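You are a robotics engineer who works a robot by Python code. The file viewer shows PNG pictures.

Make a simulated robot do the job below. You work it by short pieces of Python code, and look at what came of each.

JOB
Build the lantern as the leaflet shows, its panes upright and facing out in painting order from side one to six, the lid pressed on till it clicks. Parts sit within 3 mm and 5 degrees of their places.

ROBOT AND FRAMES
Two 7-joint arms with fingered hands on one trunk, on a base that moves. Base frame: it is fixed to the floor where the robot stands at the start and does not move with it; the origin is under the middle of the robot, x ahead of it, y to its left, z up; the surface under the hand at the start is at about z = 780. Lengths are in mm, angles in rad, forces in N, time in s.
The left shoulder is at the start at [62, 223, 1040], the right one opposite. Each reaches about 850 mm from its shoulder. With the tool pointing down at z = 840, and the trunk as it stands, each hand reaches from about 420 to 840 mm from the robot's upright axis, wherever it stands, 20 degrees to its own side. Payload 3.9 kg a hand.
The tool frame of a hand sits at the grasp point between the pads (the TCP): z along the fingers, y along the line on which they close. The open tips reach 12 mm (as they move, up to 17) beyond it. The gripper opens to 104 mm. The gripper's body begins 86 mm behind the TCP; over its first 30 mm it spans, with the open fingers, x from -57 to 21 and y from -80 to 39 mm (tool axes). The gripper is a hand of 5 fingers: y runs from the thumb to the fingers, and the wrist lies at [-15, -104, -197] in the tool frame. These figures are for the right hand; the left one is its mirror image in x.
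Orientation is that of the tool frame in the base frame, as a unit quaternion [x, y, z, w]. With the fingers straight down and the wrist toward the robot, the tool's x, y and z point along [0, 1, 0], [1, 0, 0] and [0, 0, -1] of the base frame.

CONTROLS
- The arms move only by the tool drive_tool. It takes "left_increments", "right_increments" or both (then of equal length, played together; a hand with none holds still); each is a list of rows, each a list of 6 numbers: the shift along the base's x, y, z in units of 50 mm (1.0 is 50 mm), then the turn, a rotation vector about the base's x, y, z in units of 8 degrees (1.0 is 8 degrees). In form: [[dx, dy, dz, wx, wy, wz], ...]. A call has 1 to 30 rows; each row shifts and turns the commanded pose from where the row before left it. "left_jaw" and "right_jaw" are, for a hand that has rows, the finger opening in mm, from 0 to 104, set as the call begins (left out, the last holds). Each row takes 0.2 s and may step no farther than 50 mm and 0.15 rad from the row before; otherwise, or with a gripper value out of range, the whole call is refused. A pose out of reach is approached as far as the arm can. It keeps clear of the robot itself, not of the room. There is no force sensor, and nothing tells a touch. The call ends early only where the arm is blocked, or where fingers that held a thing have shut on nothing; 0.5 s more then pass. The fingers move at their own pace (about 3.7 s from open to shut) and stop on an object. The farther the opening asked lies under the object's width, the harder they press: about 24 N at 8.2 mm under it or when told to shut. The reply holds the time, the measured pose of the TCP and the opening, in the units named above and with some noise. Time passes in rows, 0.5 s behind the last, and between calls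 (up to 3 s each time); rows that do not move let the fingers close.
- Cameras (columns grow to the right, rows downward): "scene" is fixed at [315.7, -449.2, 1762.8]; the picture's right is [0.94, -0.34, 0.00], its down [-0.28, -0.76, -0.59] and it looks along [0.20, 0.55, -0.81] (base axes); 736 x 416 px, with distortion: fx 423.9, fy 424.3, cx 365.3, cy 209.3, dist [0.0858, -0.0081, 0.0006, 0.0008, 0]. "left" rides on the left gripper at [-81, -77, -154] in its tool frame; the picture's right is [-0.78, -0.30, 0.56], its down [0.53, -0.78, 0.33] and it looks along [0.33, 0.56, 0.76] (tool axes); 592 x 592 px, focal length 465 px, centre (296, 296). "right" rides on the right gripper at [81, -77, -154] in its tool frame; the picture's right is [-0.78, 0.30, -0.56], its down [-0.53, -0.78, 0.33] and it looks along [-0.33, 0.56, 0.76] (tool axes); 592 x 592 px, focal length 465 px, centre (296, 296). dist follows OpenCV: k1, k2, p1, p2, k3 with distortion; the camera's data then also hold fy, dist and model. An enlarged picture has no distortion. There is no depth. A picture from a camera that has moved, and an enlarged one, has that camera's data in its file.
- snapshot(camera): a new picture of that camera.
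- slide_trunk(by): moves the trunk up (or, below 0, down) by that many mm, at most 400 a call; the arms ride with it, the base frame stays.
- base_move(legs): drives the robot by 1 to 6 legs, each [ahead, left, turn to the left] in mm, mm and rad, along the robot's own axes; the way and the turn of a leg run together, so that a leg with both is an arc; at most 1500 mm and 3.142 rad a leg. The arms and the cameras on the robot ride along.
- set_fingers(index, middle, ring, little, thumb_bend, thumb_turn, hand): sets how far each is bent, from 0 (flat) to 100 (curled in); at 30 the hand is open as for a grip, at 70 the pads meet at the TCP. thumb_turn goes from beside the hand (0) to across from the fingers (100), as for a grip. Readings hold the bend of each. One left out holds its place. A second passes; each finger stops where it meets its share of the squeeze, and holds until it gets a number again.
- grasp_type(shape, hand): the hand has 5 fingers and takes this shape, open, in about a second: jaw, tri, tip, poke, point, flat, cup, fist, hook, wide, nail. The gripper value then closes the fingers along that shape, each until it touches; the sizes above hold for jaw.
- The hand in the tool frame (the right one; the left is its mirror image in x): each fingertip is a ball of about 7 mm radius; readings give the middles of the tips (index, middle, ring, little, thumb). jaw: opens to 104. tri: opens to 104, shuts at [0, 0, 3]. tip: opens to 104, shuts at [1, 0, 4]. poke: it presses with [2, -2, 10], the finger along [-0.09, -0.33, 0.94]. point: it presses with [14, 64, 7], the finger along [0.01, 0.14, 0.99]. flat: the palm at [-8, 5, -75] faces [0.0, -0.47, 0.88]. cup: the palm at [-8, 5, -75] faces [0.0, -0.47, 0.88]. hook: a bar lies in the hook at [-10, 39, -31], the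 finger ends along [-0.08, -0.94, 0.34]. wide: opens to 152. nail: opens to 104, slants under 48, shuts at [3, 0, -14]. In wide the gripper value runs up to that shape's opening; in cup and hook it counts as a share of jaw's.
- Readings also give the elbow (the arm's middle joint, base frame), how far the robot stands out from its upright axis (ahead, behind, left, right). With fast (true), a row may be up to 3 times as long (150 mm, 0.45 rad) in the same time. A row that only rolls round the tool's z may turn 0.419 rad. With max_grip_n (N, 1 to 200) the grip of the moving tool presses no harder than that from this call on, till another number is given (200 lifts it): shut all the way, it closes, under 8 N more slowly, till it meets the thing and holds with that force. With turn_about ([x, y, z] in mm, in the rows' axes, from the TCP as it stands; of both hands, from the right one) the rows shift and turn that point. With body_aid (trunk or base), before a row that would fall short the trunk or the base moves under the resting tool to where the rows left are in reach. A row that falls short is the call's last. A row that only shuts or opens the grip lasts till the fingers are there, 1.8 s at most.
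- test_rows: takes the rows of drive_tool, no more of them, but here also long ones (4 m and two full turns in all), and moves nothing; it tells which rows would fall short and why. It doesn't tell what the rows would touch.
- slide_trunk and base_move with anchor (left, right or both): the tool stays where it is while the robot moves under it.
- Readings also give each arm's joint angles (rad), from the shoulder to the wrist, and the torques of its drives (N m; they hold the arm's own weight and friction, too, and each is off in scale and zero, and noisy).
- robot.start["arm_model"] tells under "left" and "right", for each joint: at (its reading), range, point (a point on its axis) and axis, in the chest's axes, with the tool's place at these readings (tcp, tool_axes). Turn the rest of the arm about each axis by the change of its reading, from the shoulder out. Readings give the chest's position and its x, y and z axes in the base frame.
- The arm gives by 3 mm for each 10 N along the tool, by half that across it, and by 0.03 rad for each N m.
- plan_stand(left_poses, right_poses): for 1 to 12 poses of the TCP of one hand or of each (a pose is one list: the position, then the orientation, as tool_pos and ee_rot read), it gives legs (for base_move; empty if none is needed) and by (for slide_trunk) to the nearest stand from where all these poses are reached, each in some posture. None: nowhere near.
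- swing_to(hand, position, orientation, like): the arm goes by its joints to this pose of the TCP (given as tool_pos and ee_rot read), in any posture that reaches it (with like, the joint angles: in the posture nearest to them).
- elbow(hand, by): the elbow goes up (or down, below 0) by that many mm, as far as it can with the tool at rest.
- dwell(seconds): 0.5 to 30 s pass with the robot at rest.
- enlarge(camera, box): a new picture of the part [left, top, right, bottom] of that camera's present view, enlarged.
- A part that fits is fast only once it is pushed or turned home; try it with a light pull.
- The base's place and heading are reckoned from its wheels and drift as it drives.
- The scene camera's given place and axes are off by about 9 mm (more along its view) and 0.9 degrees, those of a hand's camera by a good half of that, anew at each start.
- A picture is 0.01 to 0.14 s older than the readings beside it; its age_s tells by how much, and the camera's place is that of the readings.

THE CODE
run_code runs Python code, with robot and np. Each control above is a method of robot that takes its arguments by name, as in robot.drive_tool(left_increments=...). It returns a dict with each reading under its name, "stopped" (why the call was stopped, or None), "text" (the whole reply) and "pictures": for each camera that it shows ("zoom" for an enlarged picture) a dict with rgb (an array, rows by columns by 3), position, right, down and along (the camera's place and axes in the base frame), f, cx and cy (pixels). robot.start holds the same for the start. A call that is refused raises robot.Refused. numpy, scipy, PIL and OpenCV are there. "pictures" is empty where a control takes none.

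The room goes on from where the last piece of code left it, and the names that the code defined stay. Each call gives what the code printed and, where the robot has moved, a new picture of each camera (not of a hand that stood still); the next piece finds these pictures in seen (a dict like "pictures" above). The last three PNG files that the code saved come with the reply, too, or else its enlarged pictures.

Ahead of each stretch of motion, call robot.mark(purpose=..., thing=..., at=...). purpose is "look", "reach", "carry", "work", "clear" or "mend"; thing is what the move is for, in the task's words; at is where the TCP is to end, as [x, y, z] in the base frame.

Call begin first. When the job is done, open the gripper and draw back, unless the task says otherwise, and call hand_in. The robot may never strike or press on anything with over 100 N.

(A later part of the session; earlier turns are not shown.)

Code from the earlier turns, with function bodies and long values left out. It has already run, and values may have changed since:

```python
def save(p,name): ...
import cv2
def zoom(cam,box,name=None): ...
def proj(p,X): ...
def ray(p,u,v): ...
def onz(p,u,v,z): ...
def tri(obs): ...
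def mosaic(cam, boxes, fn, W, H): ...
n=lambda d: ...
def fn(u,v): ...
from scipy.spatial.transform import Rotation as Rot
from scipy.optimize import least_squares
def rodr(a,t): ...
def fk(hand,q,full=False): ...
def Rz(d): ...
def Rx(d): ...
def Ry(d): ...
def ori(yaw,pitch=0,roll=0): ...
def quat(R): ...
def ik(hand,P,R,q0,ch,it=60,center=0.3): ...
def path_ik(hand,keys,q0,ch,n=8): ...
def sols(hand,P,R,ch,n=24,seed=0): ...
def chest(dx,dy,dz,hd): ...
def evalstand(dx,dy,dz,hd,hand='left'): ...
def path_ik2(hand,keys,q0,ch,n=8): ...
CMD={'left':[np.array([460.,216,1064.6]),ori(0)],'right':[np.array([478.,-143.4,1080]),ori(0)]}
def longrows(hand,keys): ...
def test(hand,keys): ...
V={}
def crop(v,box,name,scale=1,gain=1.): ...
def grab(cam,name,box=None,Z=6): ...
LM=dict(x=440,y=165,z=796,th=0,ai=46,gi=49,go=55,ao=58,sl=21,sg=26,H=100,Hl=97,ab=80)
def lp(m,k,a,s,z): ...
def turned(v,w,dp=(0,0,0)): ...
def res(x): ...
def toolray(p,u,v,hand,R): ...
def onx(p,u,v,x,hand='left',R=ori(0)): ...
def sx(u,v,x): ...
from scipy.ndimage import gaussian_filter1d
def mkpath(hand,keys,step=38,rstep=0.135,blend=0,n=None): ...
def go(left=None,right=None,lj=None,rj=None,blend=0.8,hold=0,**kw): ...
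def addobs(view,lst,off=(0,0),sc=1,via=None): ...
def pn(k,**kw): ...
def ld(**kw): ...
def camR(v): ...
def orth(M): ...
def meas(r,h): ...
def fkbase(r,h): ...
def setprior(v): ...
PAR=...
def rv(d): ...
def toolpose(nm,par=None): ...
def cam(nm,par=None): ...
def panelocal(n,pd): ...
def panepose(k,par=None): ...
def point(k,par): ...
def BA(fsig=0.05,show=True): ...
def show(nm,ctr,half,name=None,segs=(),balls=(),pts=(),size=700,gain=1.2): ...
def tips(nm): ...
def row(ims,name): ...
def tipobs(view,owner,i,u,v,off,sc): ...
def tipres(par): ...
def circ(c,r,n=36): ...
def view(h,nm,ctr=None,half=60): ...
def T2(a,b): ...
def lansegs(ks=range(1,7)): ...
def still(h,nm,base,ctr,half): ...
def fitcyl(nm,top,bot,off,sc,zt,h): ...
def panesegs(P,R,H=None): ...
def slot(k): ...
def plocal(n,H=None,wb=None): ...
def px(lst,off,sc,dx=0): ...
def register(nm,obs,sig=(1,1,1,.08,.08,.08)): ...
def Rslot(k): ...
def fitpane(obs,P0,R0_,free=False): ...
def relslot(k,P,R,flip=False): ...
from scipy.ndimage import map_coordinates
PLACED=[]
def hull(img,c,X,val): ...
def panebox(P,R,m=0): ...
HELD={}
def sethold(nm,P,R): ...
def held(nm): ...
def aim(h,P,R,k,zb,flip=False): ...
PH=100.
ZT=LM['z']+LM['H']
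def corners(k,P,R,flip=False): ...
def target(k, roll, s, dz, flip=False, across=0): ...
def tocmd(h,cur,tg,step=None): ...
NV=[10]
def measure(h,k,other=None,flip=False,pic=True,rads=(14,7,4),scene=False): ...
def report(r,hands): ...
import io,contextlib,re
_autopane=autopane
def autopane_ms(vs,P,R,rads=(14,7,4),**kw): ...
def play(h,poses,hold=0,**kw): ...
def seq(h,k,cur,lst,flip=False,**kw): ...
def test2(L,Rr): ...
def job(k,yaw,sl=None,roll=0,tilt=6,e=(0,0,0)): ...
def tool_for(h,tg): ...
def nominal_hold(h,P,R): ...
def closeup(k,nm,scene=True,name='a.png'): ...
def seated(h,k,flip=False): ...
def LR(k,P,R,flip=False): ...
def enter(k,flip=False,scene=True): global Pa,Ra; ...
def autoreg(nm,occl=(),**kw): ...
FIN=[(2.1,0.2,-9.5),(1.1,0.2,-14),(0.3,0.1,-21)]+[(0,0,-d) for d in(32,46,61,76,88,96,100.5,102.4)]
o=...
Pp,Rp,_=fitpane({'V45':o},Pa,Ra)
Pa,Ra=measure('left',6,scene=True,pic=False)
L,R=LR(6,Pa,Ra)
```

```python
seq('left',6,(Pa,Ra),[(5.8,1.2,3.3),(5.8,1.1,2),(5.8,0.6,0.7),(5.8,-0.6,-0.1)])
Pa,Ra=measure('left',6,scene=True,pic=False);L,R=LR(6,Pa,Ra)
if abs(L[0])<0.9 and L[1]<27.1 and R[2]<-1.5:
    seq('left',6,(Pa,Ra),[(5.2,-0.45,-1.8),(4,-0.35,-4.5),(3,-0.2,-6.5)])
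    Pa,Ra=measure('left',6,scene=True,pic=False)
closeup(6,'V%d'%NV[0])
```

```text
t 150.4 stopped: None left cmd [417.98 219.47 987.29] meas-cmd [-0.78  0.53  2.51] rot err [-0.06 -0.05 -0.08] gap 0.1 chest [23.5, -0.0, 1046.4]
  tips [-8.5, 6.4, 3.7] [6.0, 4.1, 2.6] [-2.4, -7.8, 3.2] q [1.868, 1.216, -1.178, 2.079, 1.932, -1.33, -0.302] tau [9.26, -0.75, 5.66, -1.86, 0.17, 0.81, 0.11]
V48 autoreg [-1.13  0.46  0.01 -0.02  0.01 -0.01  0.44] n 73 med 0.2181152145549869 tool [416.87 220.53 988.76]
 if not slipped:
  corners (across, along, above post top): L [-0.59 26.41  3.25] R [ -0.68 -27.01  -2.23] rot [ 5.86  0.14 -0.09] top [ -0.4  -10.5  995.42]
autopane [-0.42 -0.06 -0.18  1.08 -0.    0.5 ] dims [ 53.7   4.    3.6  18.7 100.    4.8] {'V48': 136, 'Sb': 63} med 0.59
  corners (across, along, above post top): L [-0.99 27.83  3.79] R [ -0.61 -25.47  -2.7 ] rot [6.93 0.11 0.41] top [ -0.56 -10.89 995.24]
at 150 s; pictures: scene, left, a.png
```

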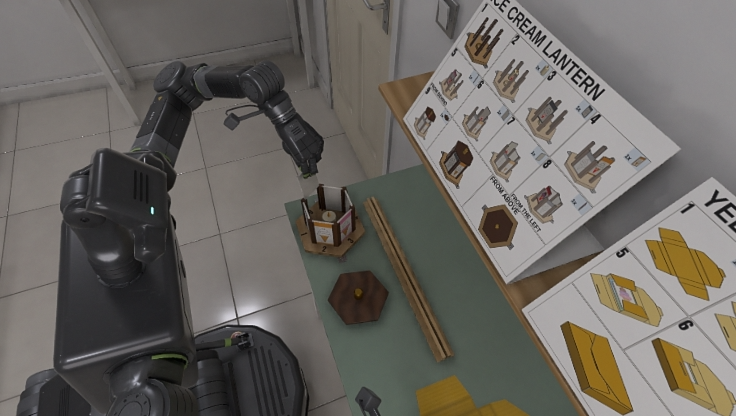

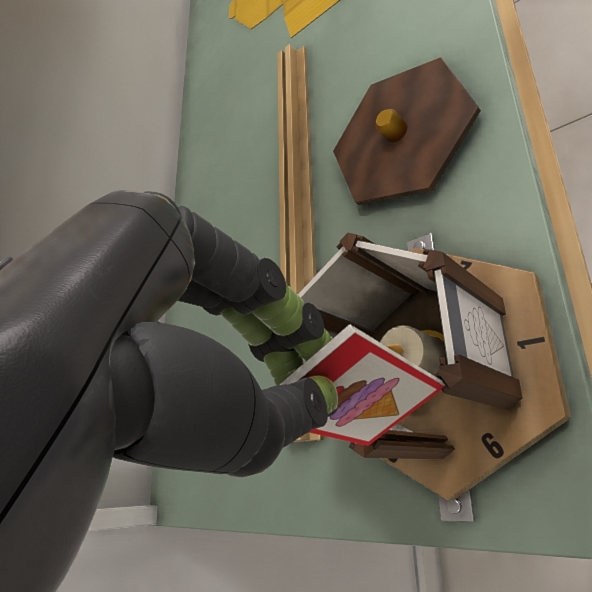

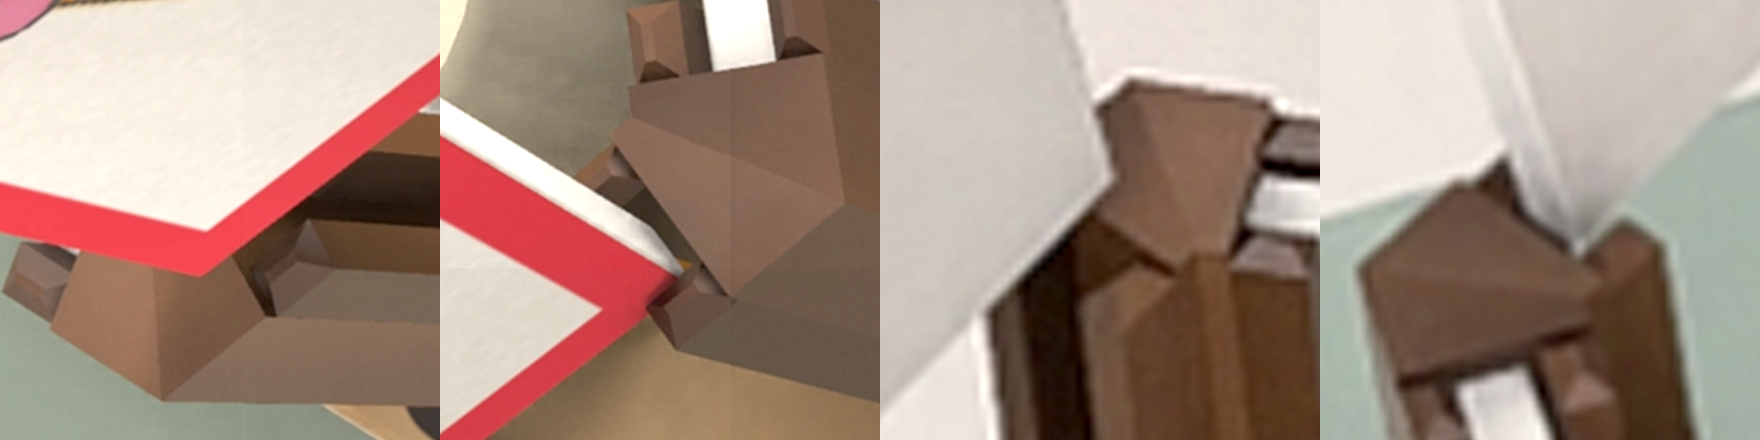

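```python
seq('left',6,(Pa,Ra),[(6.6,-0.9,-0.9)])
Pa,Ra=measure('left',6,scene=True,pic=False);L,R=LR(6,Pa,Ra)
if abs(L[0])<0.9 and L[1]<27.1 and R[2]<-1.5:
    seq('left',6,(Pa,Ra),[(5.4,-0.55,-2.5),(4,-0.45,-4.7),(3,-0.2,-6.5)])
    Pa,Ra=measure('left',6,scene=True,pic=False)
closeup(6,'V%d'%NV[0])
```

```text
t 151.0 stopped: None left cmd [416.93 218.17 985.9 ] meas-cmd [0.77 0.83 1.5 ] rot err [ 0.19 -0.3   0.34] gap 0.1 chest [23.5, -0.0, 1046.4]
  tips [-8.6, 6.7, 3.9] [6.8, 5.2, 3.1] [-2.4, -7.8, 3.2] q [1.862, 1.216, -1.18, 2.084, 1.929, -1.325, -0.3] tau [9.39, -1.55, 5.42, -2.09, 0.23, 0.75, 0.11]
V49 autoreg [-0.8   0.87 -0.05  0.04 -0.04  0.    0.4 ] n 72 med 0.1973951990023478 tool [416.44 219.52 986.74]
 if not slipped:
  corners (across, along, above post top): L [-0.35 26.97  1.78] R [  0.03 -26.34  -4.72] rot [6.94 0.13 0.4 ] top [  0.1  -11.77 993.23]
autopane [ 0.14 -0.01  0.04  0.06  0.2   0.13] dims [ 53.7   4.    3.6  18.7 100.    4.8] {'V49': 134, 'Sb': 63} med 0.6
  corners (across, along, above post top): L [-0.67 27.18  1.86] R [ -0.18 -26.11  -4.7 ] rot [7.01 0.31 0.54] top [  0.18 -11.66 993.26]
at 151 s; pictures: scene, a.png
```

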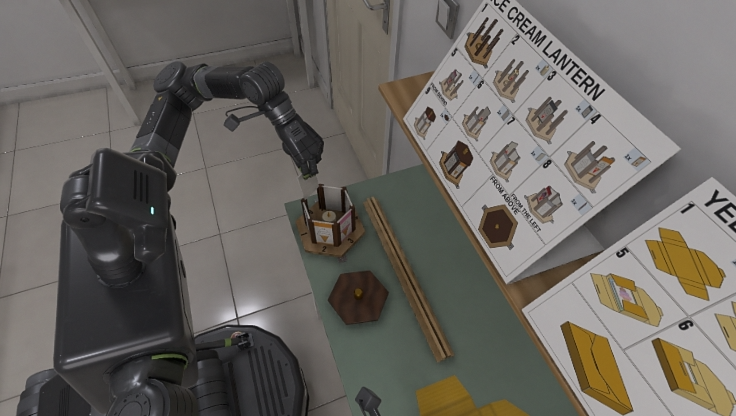

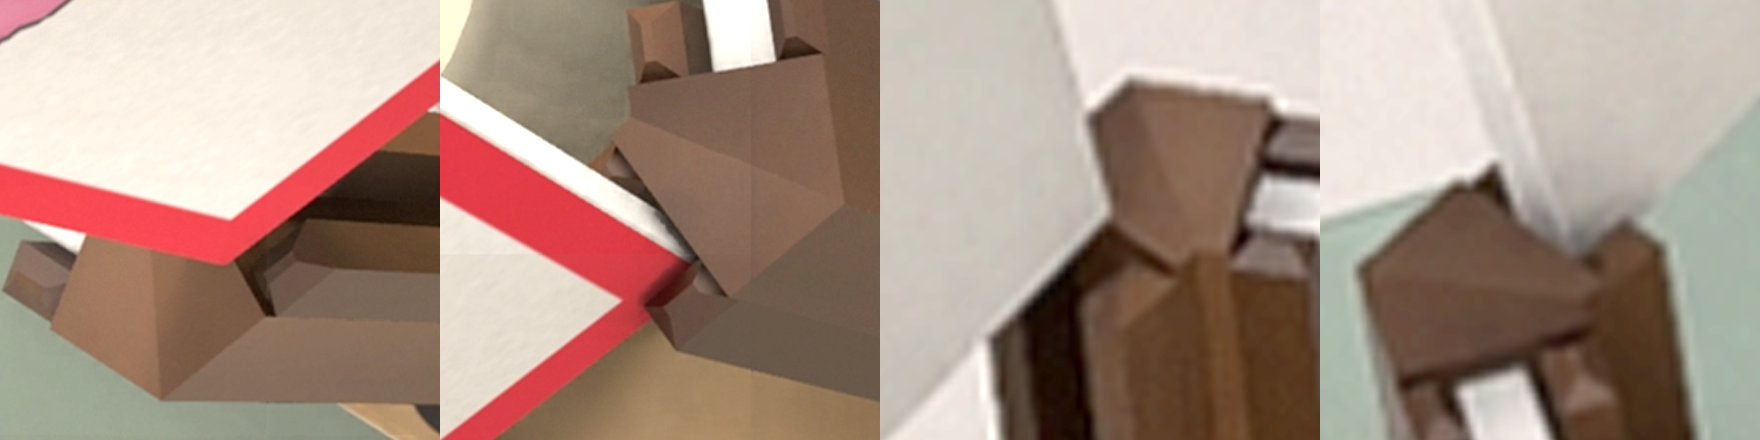

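```python
seq('left',6,(Pa,Ra),[(5.8,-0.6,-1.3),(4.9,-0.55,-2.8),(3.9,-0.4,-4.7),(3.1,-0.2,-6.2)])
Pa,Ra=measure('left',6,scene=True,pic=False);closeup(6,'V%d'%NV[0])
```

```text
t 152.2 stopped: None left cmd [421.64 221.05 981.57] meas-cmd [-0.64  1.85  1.63] rot err [0.28 0.06 0.1 ] gap 0.1 chest [23.6, -0.0, 1046.4]
  tips [-9.1, 8.1, 5.4] [7.2, 4.8, 3.4] [-0.8, -7.5, 3.1] q [1.834, 1.208, -1.183, 2.021, 1.986, -1.333, -0.347] tau [9.37, -1.11, 5.48, -1.83, 0.43, 0.63, 0.03]
V50 autoreg [-0.59  0.54  0.2   0.02 -0.09 -0.05  0.38] n 63 med 0.12853988156006052 tool [421.04 222.21 982.53]
 if not slipped:
  corners (across, along, above post top): L [ 0.05 26.02 -4.7 ] R [ -0.21 -27.61  -7.42] rot [ 2.9   0.12 -0.27] top [  0.12  -5.85 989.24]
autopane [ 0.64 -0.02 -0.07  0.08  0.19 -0.51] dims [ 53.7   4.    3.6  18.7 100.    4.8] {'V50': 127, 'Sb': 62} med 0.56
  corners (across, along, above post top): L [ 0.3  26.7  -4.73] R [ -0.44 -26.93  -7.51] rot [ 2.98  0.32 -0.78] top [  0.46  -5.31 989.17]
at 152 s; pictures: scene, left, a.png
```

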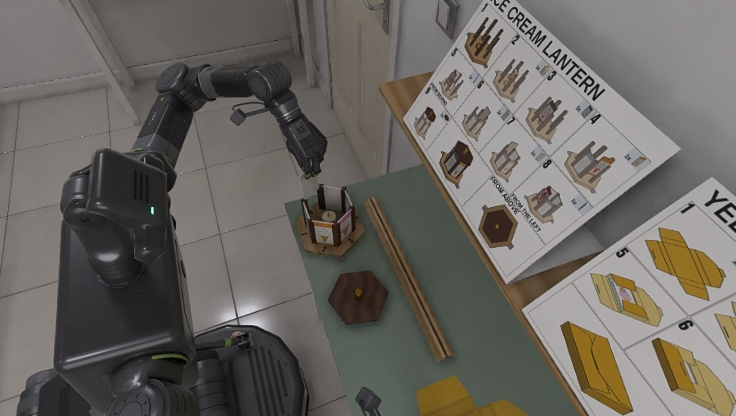

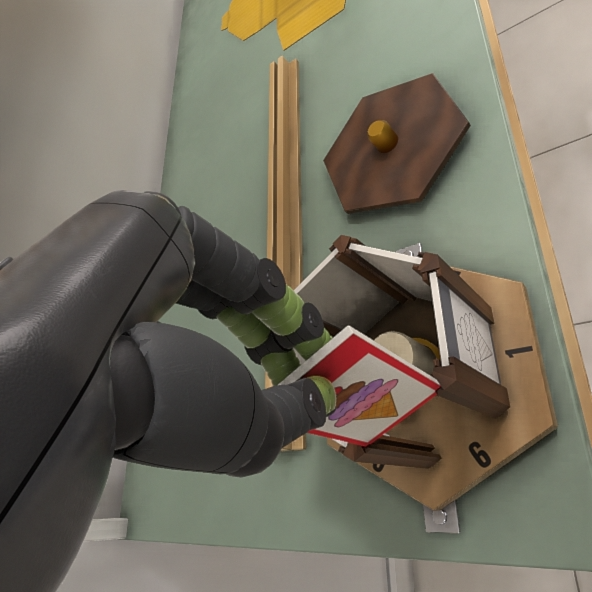

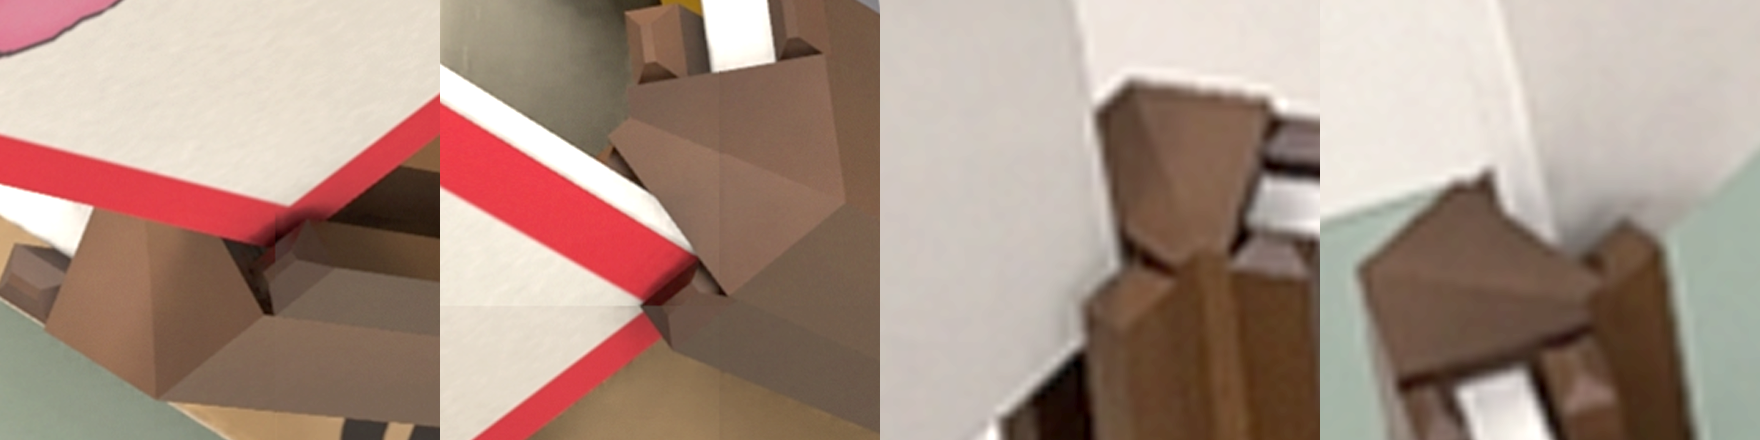

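```python
lid0=PAR['lid'].copy()
still('left','LID','V50',lid0[:3],90);view('scene','SLID',lid0[:3],90)
r=seq('left',6,(Pa,Ra),FIN)
seated('left',6)
def hexsegs(P,R,rad=75.7,z=0):
    c=[P+R@[rad*np.cos(a),rad*np.sin(a),z] for a in np.radians(np.arange(7)*60)]
    return [(a+(b-a)*t,a+(b-a)*(t+.1)) for a,b in zip(c[:-1],c[1:]) for t in(0,.9)]
sg=hexsegs(lid0[:3],Rz(lid0[3]))+hexsegs(lid0[:3],Rz(lid0[3]),z=-7)+circ(lid0[:3],11)+circ(lid0[:3]+[0,0,30],8.5)
row([show(n,lid0[:3],85,segs=sg,size=640,gain=1.6) for n in('LID','SLID','L1')],'b.png')
```

```text
t 154.7 stopped: None left cmd [425.69 223.92 885.34] meas-cmd [0.91 0.78 2.26] rot err [-0.03  0.06 -0.26] gap 0.1 chest [23.5, 0.3, 1046.1]
  tips [-8.7, 7.3, 4.2] [7.2, 4.8, 3.4] [-1.0, -7.9, 2.5] q [1.646, 1.274, -1.302, 2.066, 1.904, -1.115, -0.452] tau [8.37, -0.05, 5.2, -0.94, 0.2, 0.93, 0.01]
V51 autoreg [-1.25  0.29 -0.1   0.04 -0.01 -0.    0.15] n 43 med 0.21945259155879496 tool [424.89 224.38 886.44]
  corners (across, along, above post top): L [   0.8    25.89 -102.36] R [   0.63  -27.81 -102.13] rot [-0.25 -0.13 -0.18] top [  0.49  -0.51 893.18]
V51 None off (1244, 1572) scale 0.39
Sb None off (1724, 1064) scale 1.92
LID None off (1794, 323) scale 0.6
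SLID None off (1943, 1566) scale 1.55
L1 None off (1512, 263) scale 0.79
at 155 s; pictures: scene, left, a.png, b.png
```

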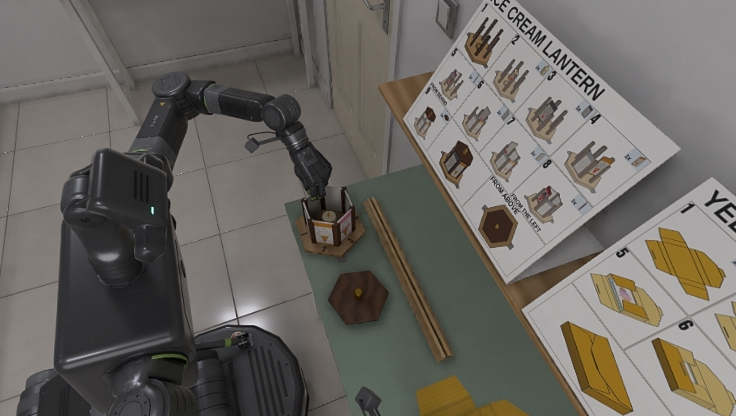

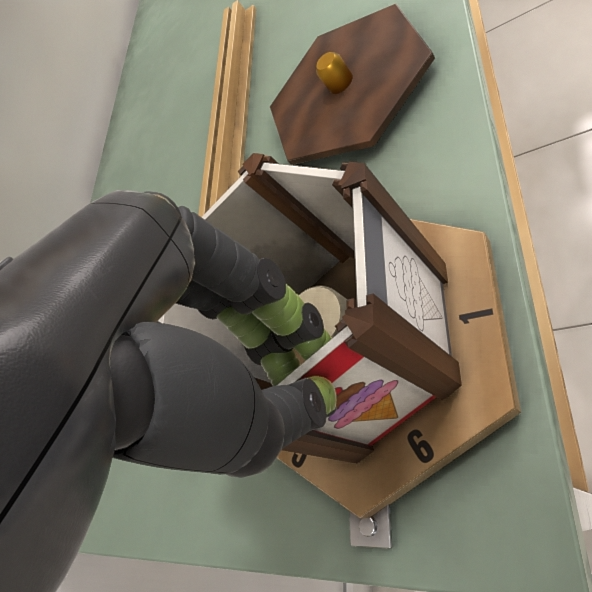

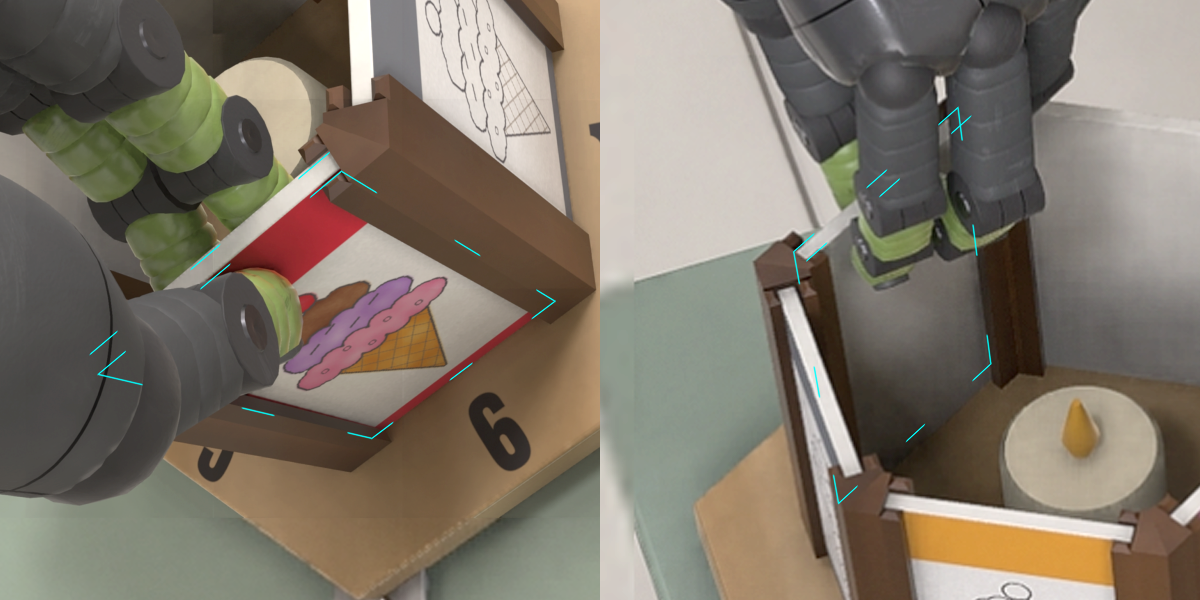

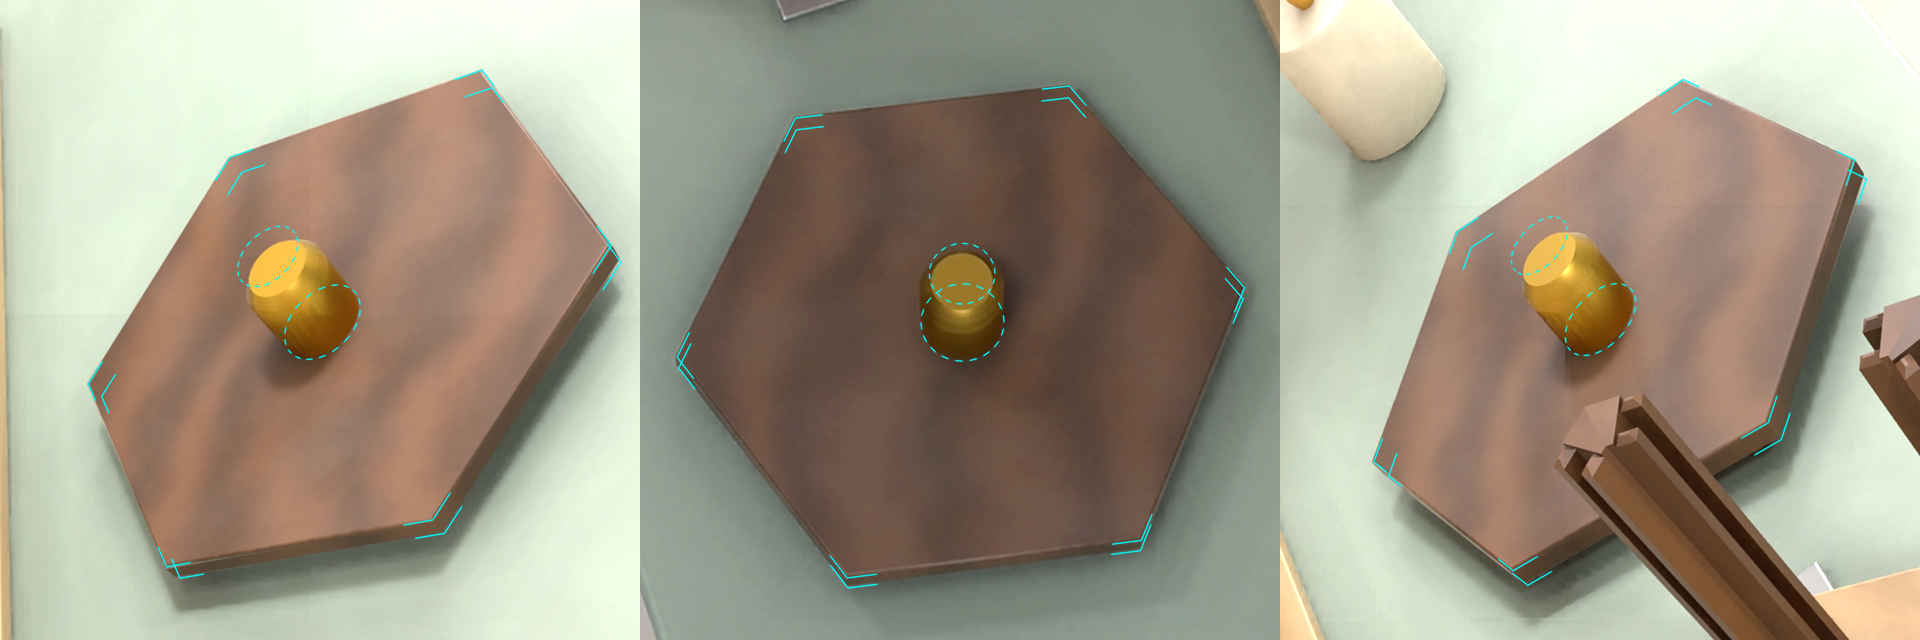

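```python
PLACED[:]=[1,2,3,4,5,6];Lc=np.array([LM['x'],LM['y'],LM['z']])
P=CMD['left'][0];yg=-28;G=np.array([lid0[0],lid0[1]-0.3,0])+ori(yg)@[0,0.7,0]
k1=[(P+[0,0,38],CMD['left'][1],22),([432,170,938],ori(-62)),([450,30,925],ori(-36)),(G+[0,0,860],ori(yg)),(G+[0,0,806.5],ori(yg),18)]
k2=[(G+[0,0,900],ori(yg)),([452,176,950],ori(yg-17)),([452,176,895],ori(yg-17))]
t=test('left',[k[:2] for k in k1+k2])['text'];print(t)
if t.startswith('every'):
    robot.mark(purpose='clear',thing='red pane (side six)',at=(P+[0,0,38]).tolist())
    r=go(left=[(P,None)],lj=22)
    robot.mark(purpose='reach',thing='lid',at=(G+[0,0,807]).tolist())
    r=go(left=k1,lj=44)
    view('left','L2',lid0[:3],90);view('scene','Sb',[lid0[:3],Lc+[0,0,70]],90)
    sg=hexsegs(lid0[:3],Rz(lid0[3]))+circ(lid0[:3],11)+circ(lid0[:3]+[0,0,24],8.3)
    row([show('L2',lid0[:3],70,segs=sg,size=600),show('Sb',Lc+[0,0,70],90,size=600,gain=1.7,segs=sum([panesegs(slot(k)+[0,0,LM['z']+PH],Rslot(k))[:3] for k in range(1,7)],[]))],'a.png')
```

```text
every row is in reach
left fingertips at the last pose, as now bent (base frame): [[451.0, 165.0, 892.0], [461.0, 179.0, 893.0], [467.0, 197.0, 962.0], [474.0, 207.0, 966.0], [446.0, 182.0, 893.0]]
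t 156.2 stopped: None left cmd [425.69 223.92 885.34] meas-cmd [1.11 0.88 1.26] rot err [-0.03  0.06 -0.26] gap 21.1 chest [23.6, 0.1, 1046.1]
  tips [-8.1, 18.2, 4.6] [7.9, 17.3, 3.9] [-0.2, -19.4, 3.4] q [1.644, 1.276, -1.3, 2.066, 1.904, -1.115, -0.456] tau [9.58, 1.17, 6.02, -0.67, 0.42, 0.68, 0.08]
t 159.5 stopped: None left cmd [455.27 -44.5  806.5 ] meas-cmd [-0.17  1.    1.  ] rot err [ 0.    0.   -0.15] gap 42.1 chest [23.2, -1.4, 1047.2]
  tips [-9.2, 28.9, 4.5] [8.3, 29.4, 3.3] [0.4, -30.9, 2.7] q [1.688, 0.372, -1.621, 2.021, 0.874, -1.295, 1.264] tau [14.34, -0.69, 6.27, -0.25, -0.66, 0.3, 0.09]
L2 None off (917, 1296) scale 0.29
Sb None off (1764, 1059) scale 1.45
at 159 s; pictures: scene, left, a.png
```

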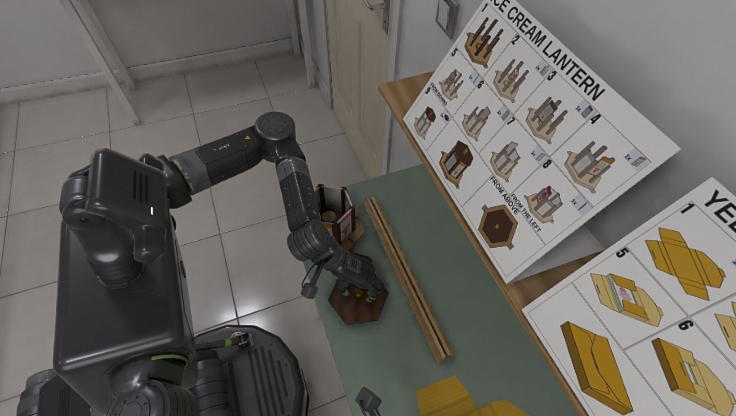

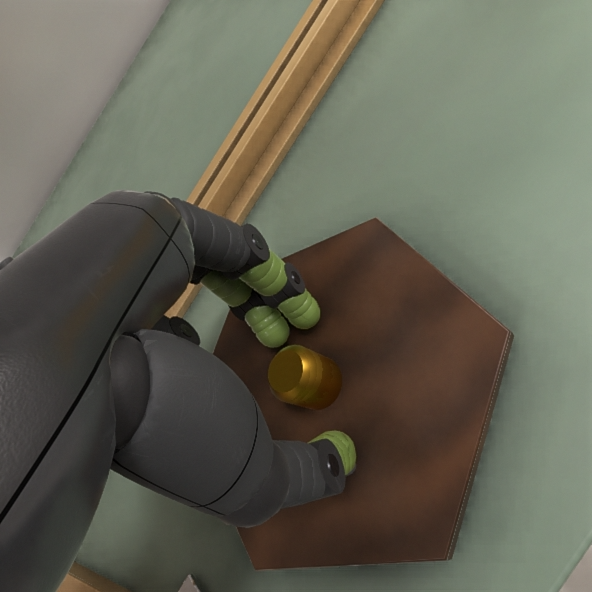

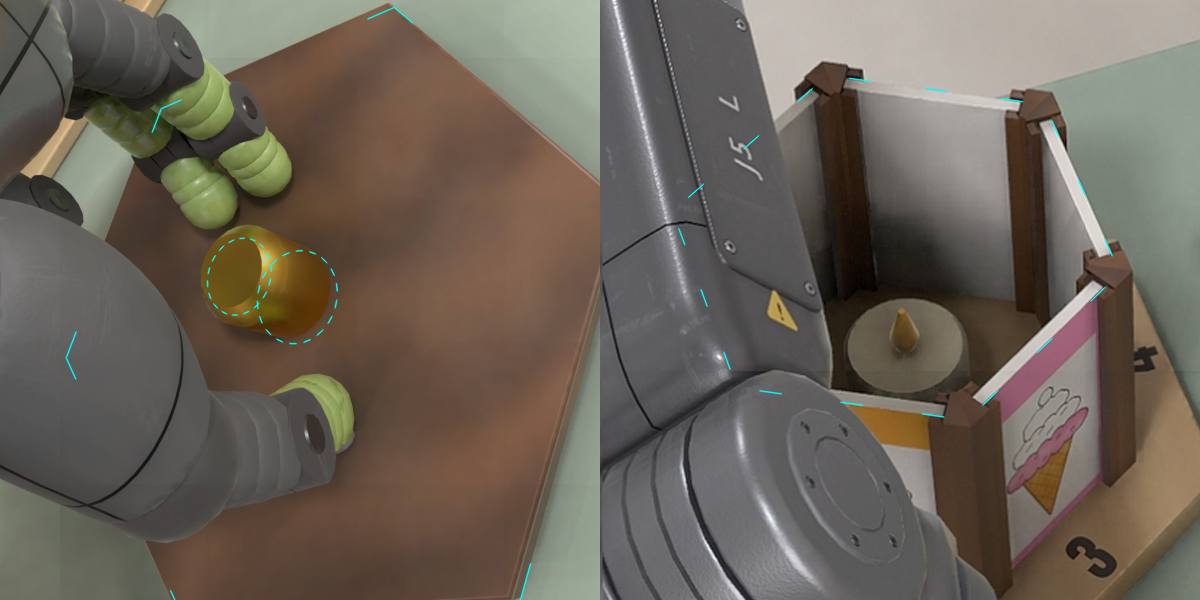

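```python
r=go(left=[(CMD['left'][0],None)],lj=0,max_grip_n=20,hold=2)
nominal_hold('left',lid0[:3],Rz(lid0[3]))
LIDTH=LM['th']-30
def lidtarget(dz,dx=0,dy=0): return np.array([LM['x']+dx,LM['y']+dy,ZT+6+dz]),Rz(LIDTH)
Ph,Rh=tool_for('left',lidtarget(20))
P=CMD['left'][0]
ks=[(P+[0,0,20],CMD['left'][1],10),([454,-28,940],ori(yg-4),30),(Ph+[0,-18,12],Rh,30),(Ph,Rh,14)]
t=test('left',[k[:2] for k in ks])['text'];print(t)
if t.startswith('every') and 8<r['left_finger_gap']<24:
    robot.mark(purpose='carry',thing='lid',at=(Ph-[0,0,20]).tolist())
    r=go(left=ks)
    view('left','D1',Lc+[0,0,80],130);view('scene','Sb',Lc+[0,0,90],110)
    sg=hexsegs(*held('D1'))+lansegs()
    row([show('D1',(2400,2300),1250,segs=sg,size=900),show('Sb',Lc+[0,0,90],100,segs=hexsegs(*held('D1')),size=900,gain=1.7)],'a.png')
```

```text
t 161.8 stopped: None left cmd [455.27 -44.5  806.5 ] meas-cmd [-0.07  0.9   1.4 ] rot err [ 0.    0.   -0.15] gap 11.6 chest [23.2, -1.4, 1047.2]
  tips [-10.3, 10.8, 4.4] [9.1, 12.3, 3.5] [-0.6, -16.1, 3.0] q [1.688, 0.372, -1.62, 2.021, 0.874, -1.295, 1.264] tau [14.51, -0.42, 6.18, 0.15, -0.6, 0.21, 0.05]
every row is in reach
left fingertips at the last pose, as now bent (base frame): [[453.0, 161.0, 933.0], [468.0, 173.0, 933.0], [465.0, 199.0, 1001.0], [473.0, 206.0, 1006.0], [441.0, 187.0, 934.0]]
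t 165.3 stopped: None left cmd [452.07 175.65 935.53] meas-cmd [ 1.53 -0.15  1.57] rot err [-0.04  0.11 -0.06] gap 10.3 chest [22.6, -0.8, 1047.1]
  tips [-9.2, 11.1, 5.1] [7.7, 13.4, 3.0] [-0.6, -16.1, 3.0] q [1.787, 1.093, -1.276, 2.126, 1.585, -1.215, 0.283] tau [11.46, -0.43, 6.09, -1.74, -0.22, 0.78, 0.12]
D1 None off (1150, 1050) scale 0.36
Sb None off (1735, 1006) scale 1.93
at 165 s; pictures: scene, left, a.png
```

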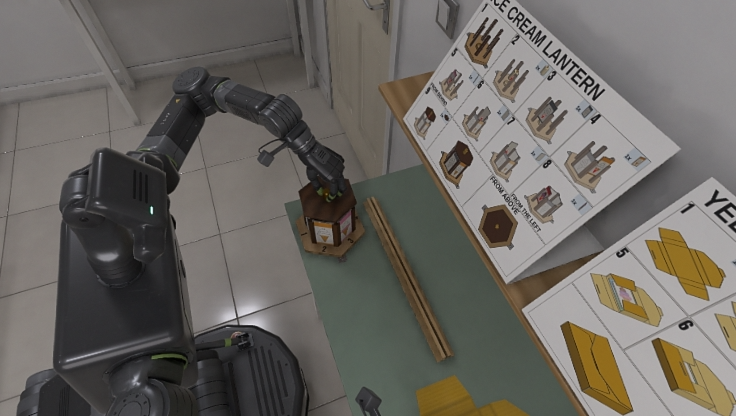

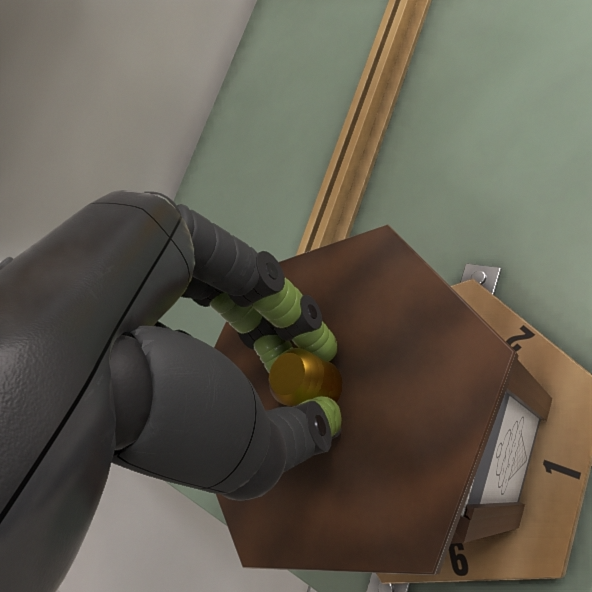

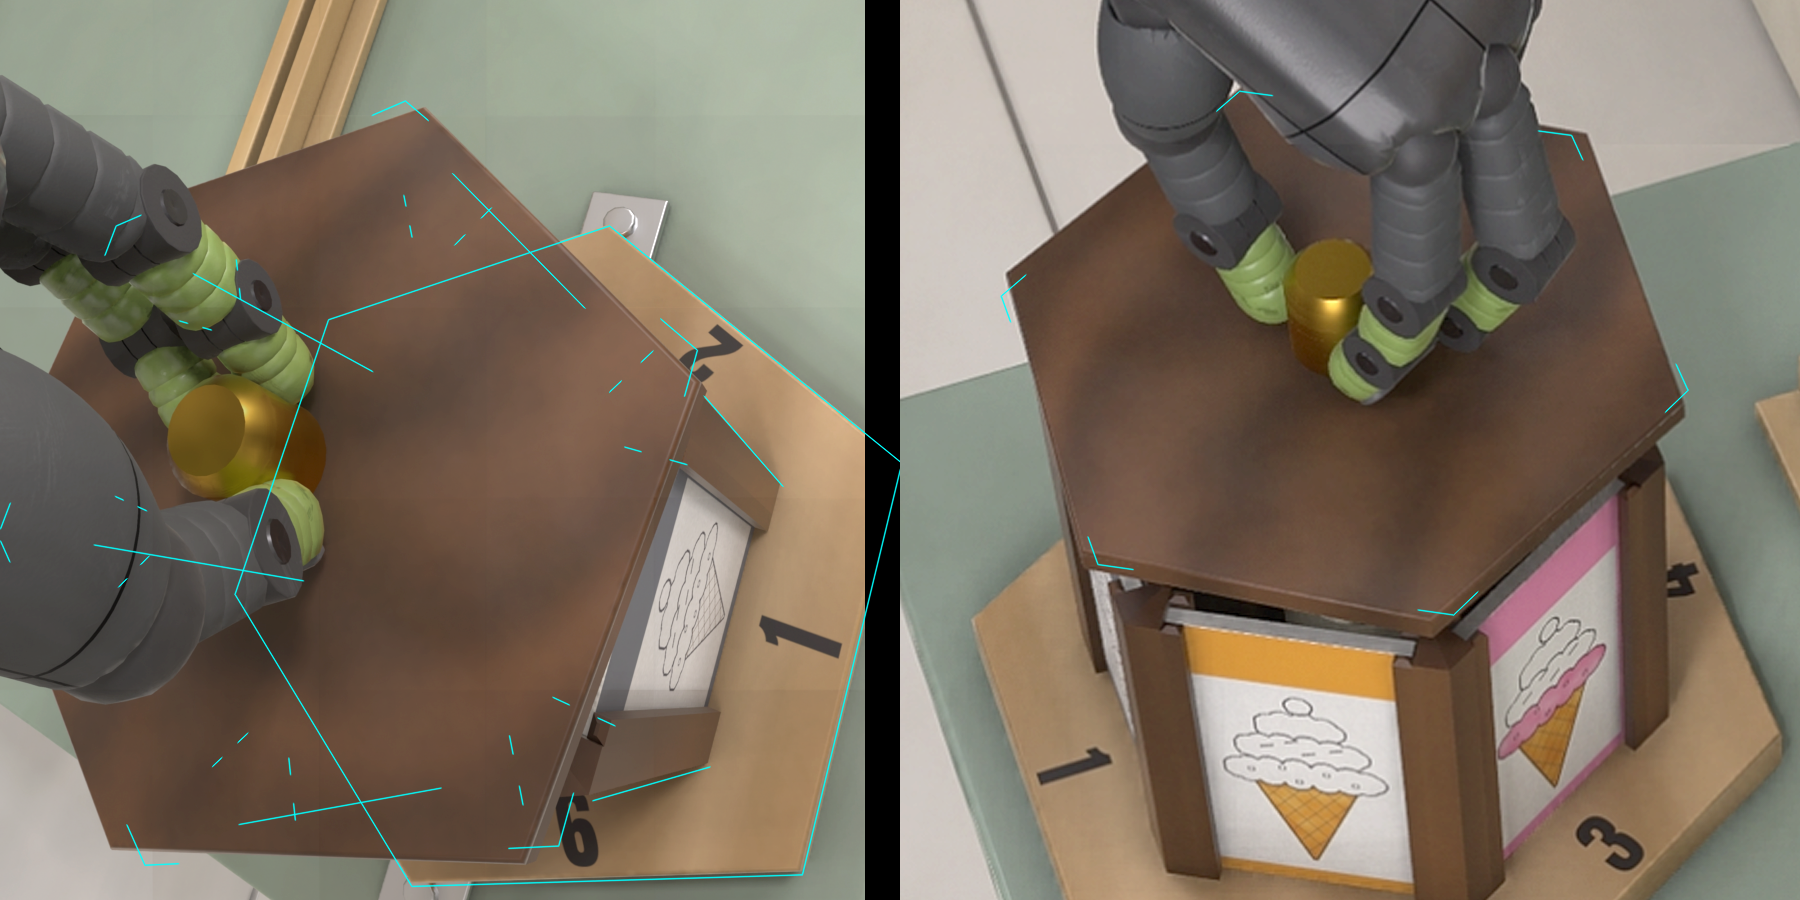

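```python
register('D1',px([((2,'ab','c',0),607,227),((6,'ab','c',0),799,872),((5,'ab','c',0),409,884),((1,'ao','c',0),780,487),((1,'ao','sl',0),769,532),((1,'ao','-sl',0),720,709),((6,'ao','c',0),708,766)],(1150,1050),.36))
hx=lambda j,rad=75.7,z=0:np.array([rad*np.cos(j*np.pi/3),rad*np.sin(j*np.pi/3),z])
def lidrep(P,R): print('  lid offset',P-lidtarget(0)[0],'rot',np.degrees(Rot.from_matrix(R@Rz(LIDTH).T).as_rotvec()))
def fitlid(obs,P0,R0_):
    cs={n:cam(n) for n in obs}
    f=lambda x:np.concatenate([(proj(cs[n],P0+x[:3]+rv(x[3:])@R0_@hx(j))[0]-[u,v])/(3 if n!='Sb' else 1) for n in obs for j,u,v in obs[n]])
    s=least_squares(f,np.zeros(6));print(s.fun);return P0+s.x[:3],rv(s.x[3:])@R0_
Pl,Rl=fitlid({'D1':px([(5,422,108),(4,700,381),(3,525,862),(2,111,847)],(1150,1050),.36),'Sb':px([(0,1684,403),(1,1586,134),(3,1007,274),(4,1083,549),(5,1436,615)],(1735,1006),1.93,900)},*held('D1'));lidrep(Pl,Rl)
LD=[75.9,6.0]
def autolid(views,P0,R0_,rads=(12,6,4),free=False,sig=5):
    ims={n:cv2.GaussianBlur(V[n]['rgb'].astype(np.float32),(0,0),1.2) for n in views};cs={n:cam(n) for n in views};x=np.zeros(8)
    def pts(x,L): 
        P=P0+x[:3];R=rv(x[3:6])@R0_;return np.array([P+R@(hx(j,LD[0]+x[6],-b*(LD[1]+x[7]))*(1-t)+t*hx(j+1,LD[0]+x[6],-b*(LD[1]+x[7]))) for j,b,t in L])
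    for it,rad in enumerate(rads):
        M={};R=rv(x[3:6])@R0_
        for n in views:
            c=cs[n];L=[];h,w=ims[n].shape[:2]
            for j in range(6):
                b=int((c['position']-pts(x,[(j,0,.5)])[0])@(R@hx(j+.5,1))>0)
                dd=np.diff(proj(c,pts(x,[(j,b,0),(j,b,1)])),axis=0)[0];N=np.array([-dd[1],dd[0]])/np.linalg.norm(dd)
                for t in np.linspace(.04,.96,20):
                    u=proj(c,pts(x,[(j,b,t)]))[0]
                    if not(20<u[0]<w-20 and 20<u[1]<h-20):continue
                    ts=np.arange(-rad,rad+.1,.25);pr=np.array([map_coordinates(ims[n][...,ch],[u[1]+ts*N[1],u[0]+ts*N[0]],order=1) for ch in range(3)])
                    gr=np.linalg.norm(gaussian_filter1d(pr,3,axis=1,order=1),axis=0)*4;k=gr.argmax()
                    if gr[k]>5 and 0<k<len(ts)-1:L.append([j,b,t,*N,*(u+ts[k]*N)])
            M[n]=np.array(L)
        f=lambda x:np.concatenate([((proj(cs[n],pts(x,L[:,:3]))-L[:,5:7])*L[:,3:5]).sum(1)/((3 if it==0 else 1.2)*(0.5 if V[n]['cam']=='scene' else 1)) for n,L in M.items()]+[x[:6]/sig,x[6:]/(0.5 if free else .001)])
        s=least_squares(f,x,loss='cauchy');x=s.x
    print('autolid',x,{n:len(L) for n,L in M.items()},'med',round(np.median(np.abs(s.fun[:-8])),2));P,R=P0+x[:3],rv(x[3:6])@R0_;lidrep(P,R);return P,R
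autolid(['SLID','LID','L1','R1'],lid0[:3],Rz(lid0[3]),free=True)
autolid(['D1','Sb'],Pl,Rl,free=True)
autolid(['Sb'],Pl,Rl)
Pl,Rl=autolid(['D1','Sb'],Pl,Rl);sethold('D1',Pl,Rl)
```

```text
D1 reg [-0.63  0.07  0.63 -0.03  0.02  0.  ] res [[1.0, -3.0], [-0.0, 1.0], [3.0, 0.0], [-0.0, -4.0], [-4.0, 2.0], [1.0, 14.0], [-2.0, -3.0]]
[ 0.61 -1.73 -1.18 -0.08 -0.7   0.57  0.72  1.89  0.34 -0.91  1.17  0.09  0.65 -0.17  0.41  1.48 -1.55  2.68]
  lid offset [ 1.1   0.51 22.16] rot [ 1.48 -1.09 -3.65]
autolid [-0.02  0.13  0.21 -0.05 -0.03 -0.03 -0.04 -0.06] {'SLID': 88, 'LID': 88, 'L1': 89, 'R1': 57} med 0.44
  lid offset [   2.97 -220.18 -107.82] rot [-0.05 -0.02 16.98]
autolid [-0.27 -0.12  0.31  0.35  0.02 -0.02 -0.31  0.06] {'D1': 82, 'Sb': 96} med 0.53
  lid offset [ 0.83  0.39 22.47] rot [ 1.83 -1.05 -3.68]
autolid [-0.46 -2.04 -0.01  3.77  0.35  0.57  0.    0.  ] {'Sb': 93} med 0.87
  lid offset [ 0.64 -1.53 22.15] rot [ 5.24 -0.61 -3.12]
autolid [ 0.13 -0.09 -0.3   0.32  0.09  0.01 -0.   -0.  ] {'D1': 82, 'Sb': 95} med 1.08
  lid offset [ 1.23  0.42 21.86] rot [ 1.79 -0.99 -3.65]
at 165 s; pictures: none, as the robot has not moved
```

```python
LD[:]=[75.65,6.0]
Pl,Rl=autolid(['D1','Sb'],Pl,Rl,free=True);sethold('D1',Pl,Rl)
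ND=[1]
def basereg(nm):
    # register the hand camera on the outline of the lantern's base
    v=V[nm];im=cv2.GaussianBlur(v['rgb'].astype(np.float32),(0,0),1.2);h,w=im.shape[:2];PAR['v'+nm]=np.zeros(6)
    E=[(lp(LM,k,'ab','c',0),lp(LM,k+1,'ab','c',0)) for k in(5,6,1,2)]+[(lp(LM,k,'ao','c',2),lp(LM,k,'ao','c',60)) for k in(6,1)]+[(lp(LM,1,'ao','sl',0),lp(LM,1,'ao','c',0)),(lp(LM,1,'ao','-sl',0),lp(LM,6,'ao','c',0))]
    for it,rad in enumerate((16,7,4)):
        c=cam(nm);L=[];lidpoly=cv2.convexHull(proj(c,[held(nm)[0]+held(nm)[1]@hx(j,79,z) for j in range(6) for z in(0,-6)]).astype(np.float32))
        for a,b in E:
            dd=np.diff(proj(c,[a,b]),axis=0)[0];N=np.array([-dd[1],dd[0]])/np.linalg.norm(dd)
            for t in np.linspace(.06,.94,max(4,int(np.linalg.norm(b-a)/5))):
                X=a+(b-a)*t;u=proj(c,X)[0]
                if not(20<u[0]<w-20 and 20<u[1]<h-20) or cv2.pointPolygonTest(lidpoly,(float(u[0]),float(u[1])),False)>=0:continue
                ts=np.arange(-rad,rad+.1,.25);pr=np.array([map_coordinates(im[...,ch],[u[1]+ts*N[1],u[0]+ts*N[0]],order=1) for ch in range(3)])
                gr=np.linalg.norm(gaussian_filter1d(pr,3,axis=1,order=1),axis=0)*4;k=gr.argmax()
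                if gr[k]>4 and 0<k<len(ts)-1:L.append([*X,*N,*(u+ts[k]*N)])
        L=np.array(L);f=lambda x:np.r_[((proj(cam(nm,{**PAR,'v'+nm:x}),L[:,:3])-L[:,5:7])*L[:,3:5]).sum(1)/3,x/[1,1,1,.06,.06,.06]]
        s=least_squares(f,PAR['v'+nm],loss='cauchy');PAR['v'+nm]=s.x
    print(nm,'basereg',s.x,len(L),round(np.median(np.abs(s.fun[:-6]))*3,2),'tool',toolpose(nm)[0],'tool-cmd',toolpose(nm)[0]-CMD['left'][0])
def mlid(guess=None):
    global Pl,Rl
    ND[0]+=1;nm='D%d'%ND[0];view('left',nm,Lc+[0,0,80],130);view('scene','Sb',Lc+[0,0,90],110);basereg(nm)
    print(' if not slipped:');lidrep(*held(nm))
    Pl,Rl=autolid([nm,'Sb'],*(guess or held(nm)),rads=(30,16,8,4),free=True);sethold(nm,Pl,Rl);print('  in hand',HELD['left'][0])
    with contextlib.redirect_stdout(io.StringIO()):
        row([show(nm,(2400,2400),1150,segs=hexsegs(Pl,Rl),size=650),show('Sb',Lc+[0,0,90],95,segs=hexsegs(*lidtarget(0)),size=650,gain=1.7)],'a.png')
r=go(left=[tocmd('left',(Pl,Rl),lidtarget(10.5),5)],hold=1);mlid()
```

```text
autolid [-0.4  -0.03  0.62  0.03 -0.06 -0.04 -0.06  0.09] {'D1': 82, 'Sb': 96} med 0.57
  lid offset [ 0.83  0.38 22.47] rot [ 1.83 -1.05 -3.68]
t 166.4 stopped: None left cmd [451.52 175.62 923.59] meas-cmd [1.38 0.78 0.91] rot err [ 0.16  0.25 -0.36] gap 10.0 chest [23.6, -0.9, 1046.6]
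  tips [-10.7, 9.5, 3.3] [8.6, 13.8, 4.2] [-2.2, -14.8, 3.2] q [1.791, 1.112, -1.325, 2.14, 1.559, -1.171, 0.353] tau [11.04, 0.08, 6.38, -1.69, -0.06, 0.9, 0.05]
D2 basereg [-2.57  0.29  2.97  0.01 -1.14  0.02] 61 0.47 tool [449.8  176.26 926.94] tool-cmd [-1.72  0.65  3.35]
 if not slipped:
  lid offset [-1.5   0.36 12.49] rot [ 0.2  -0.88 -0.22]
autolid [ 0.98 -0.84 -2.56 -1.48  1.4   3.91  1.03  0.16] {'D2': 80, 'Sb': 93} med 1.03
  lid offset [-0.51 -0.48  9.93] rot [-1.25  0.52  3.7 ]
  in hand [ 1.02  0.95 15.58]
at 166 s; pictures: scene, left, a.png
```

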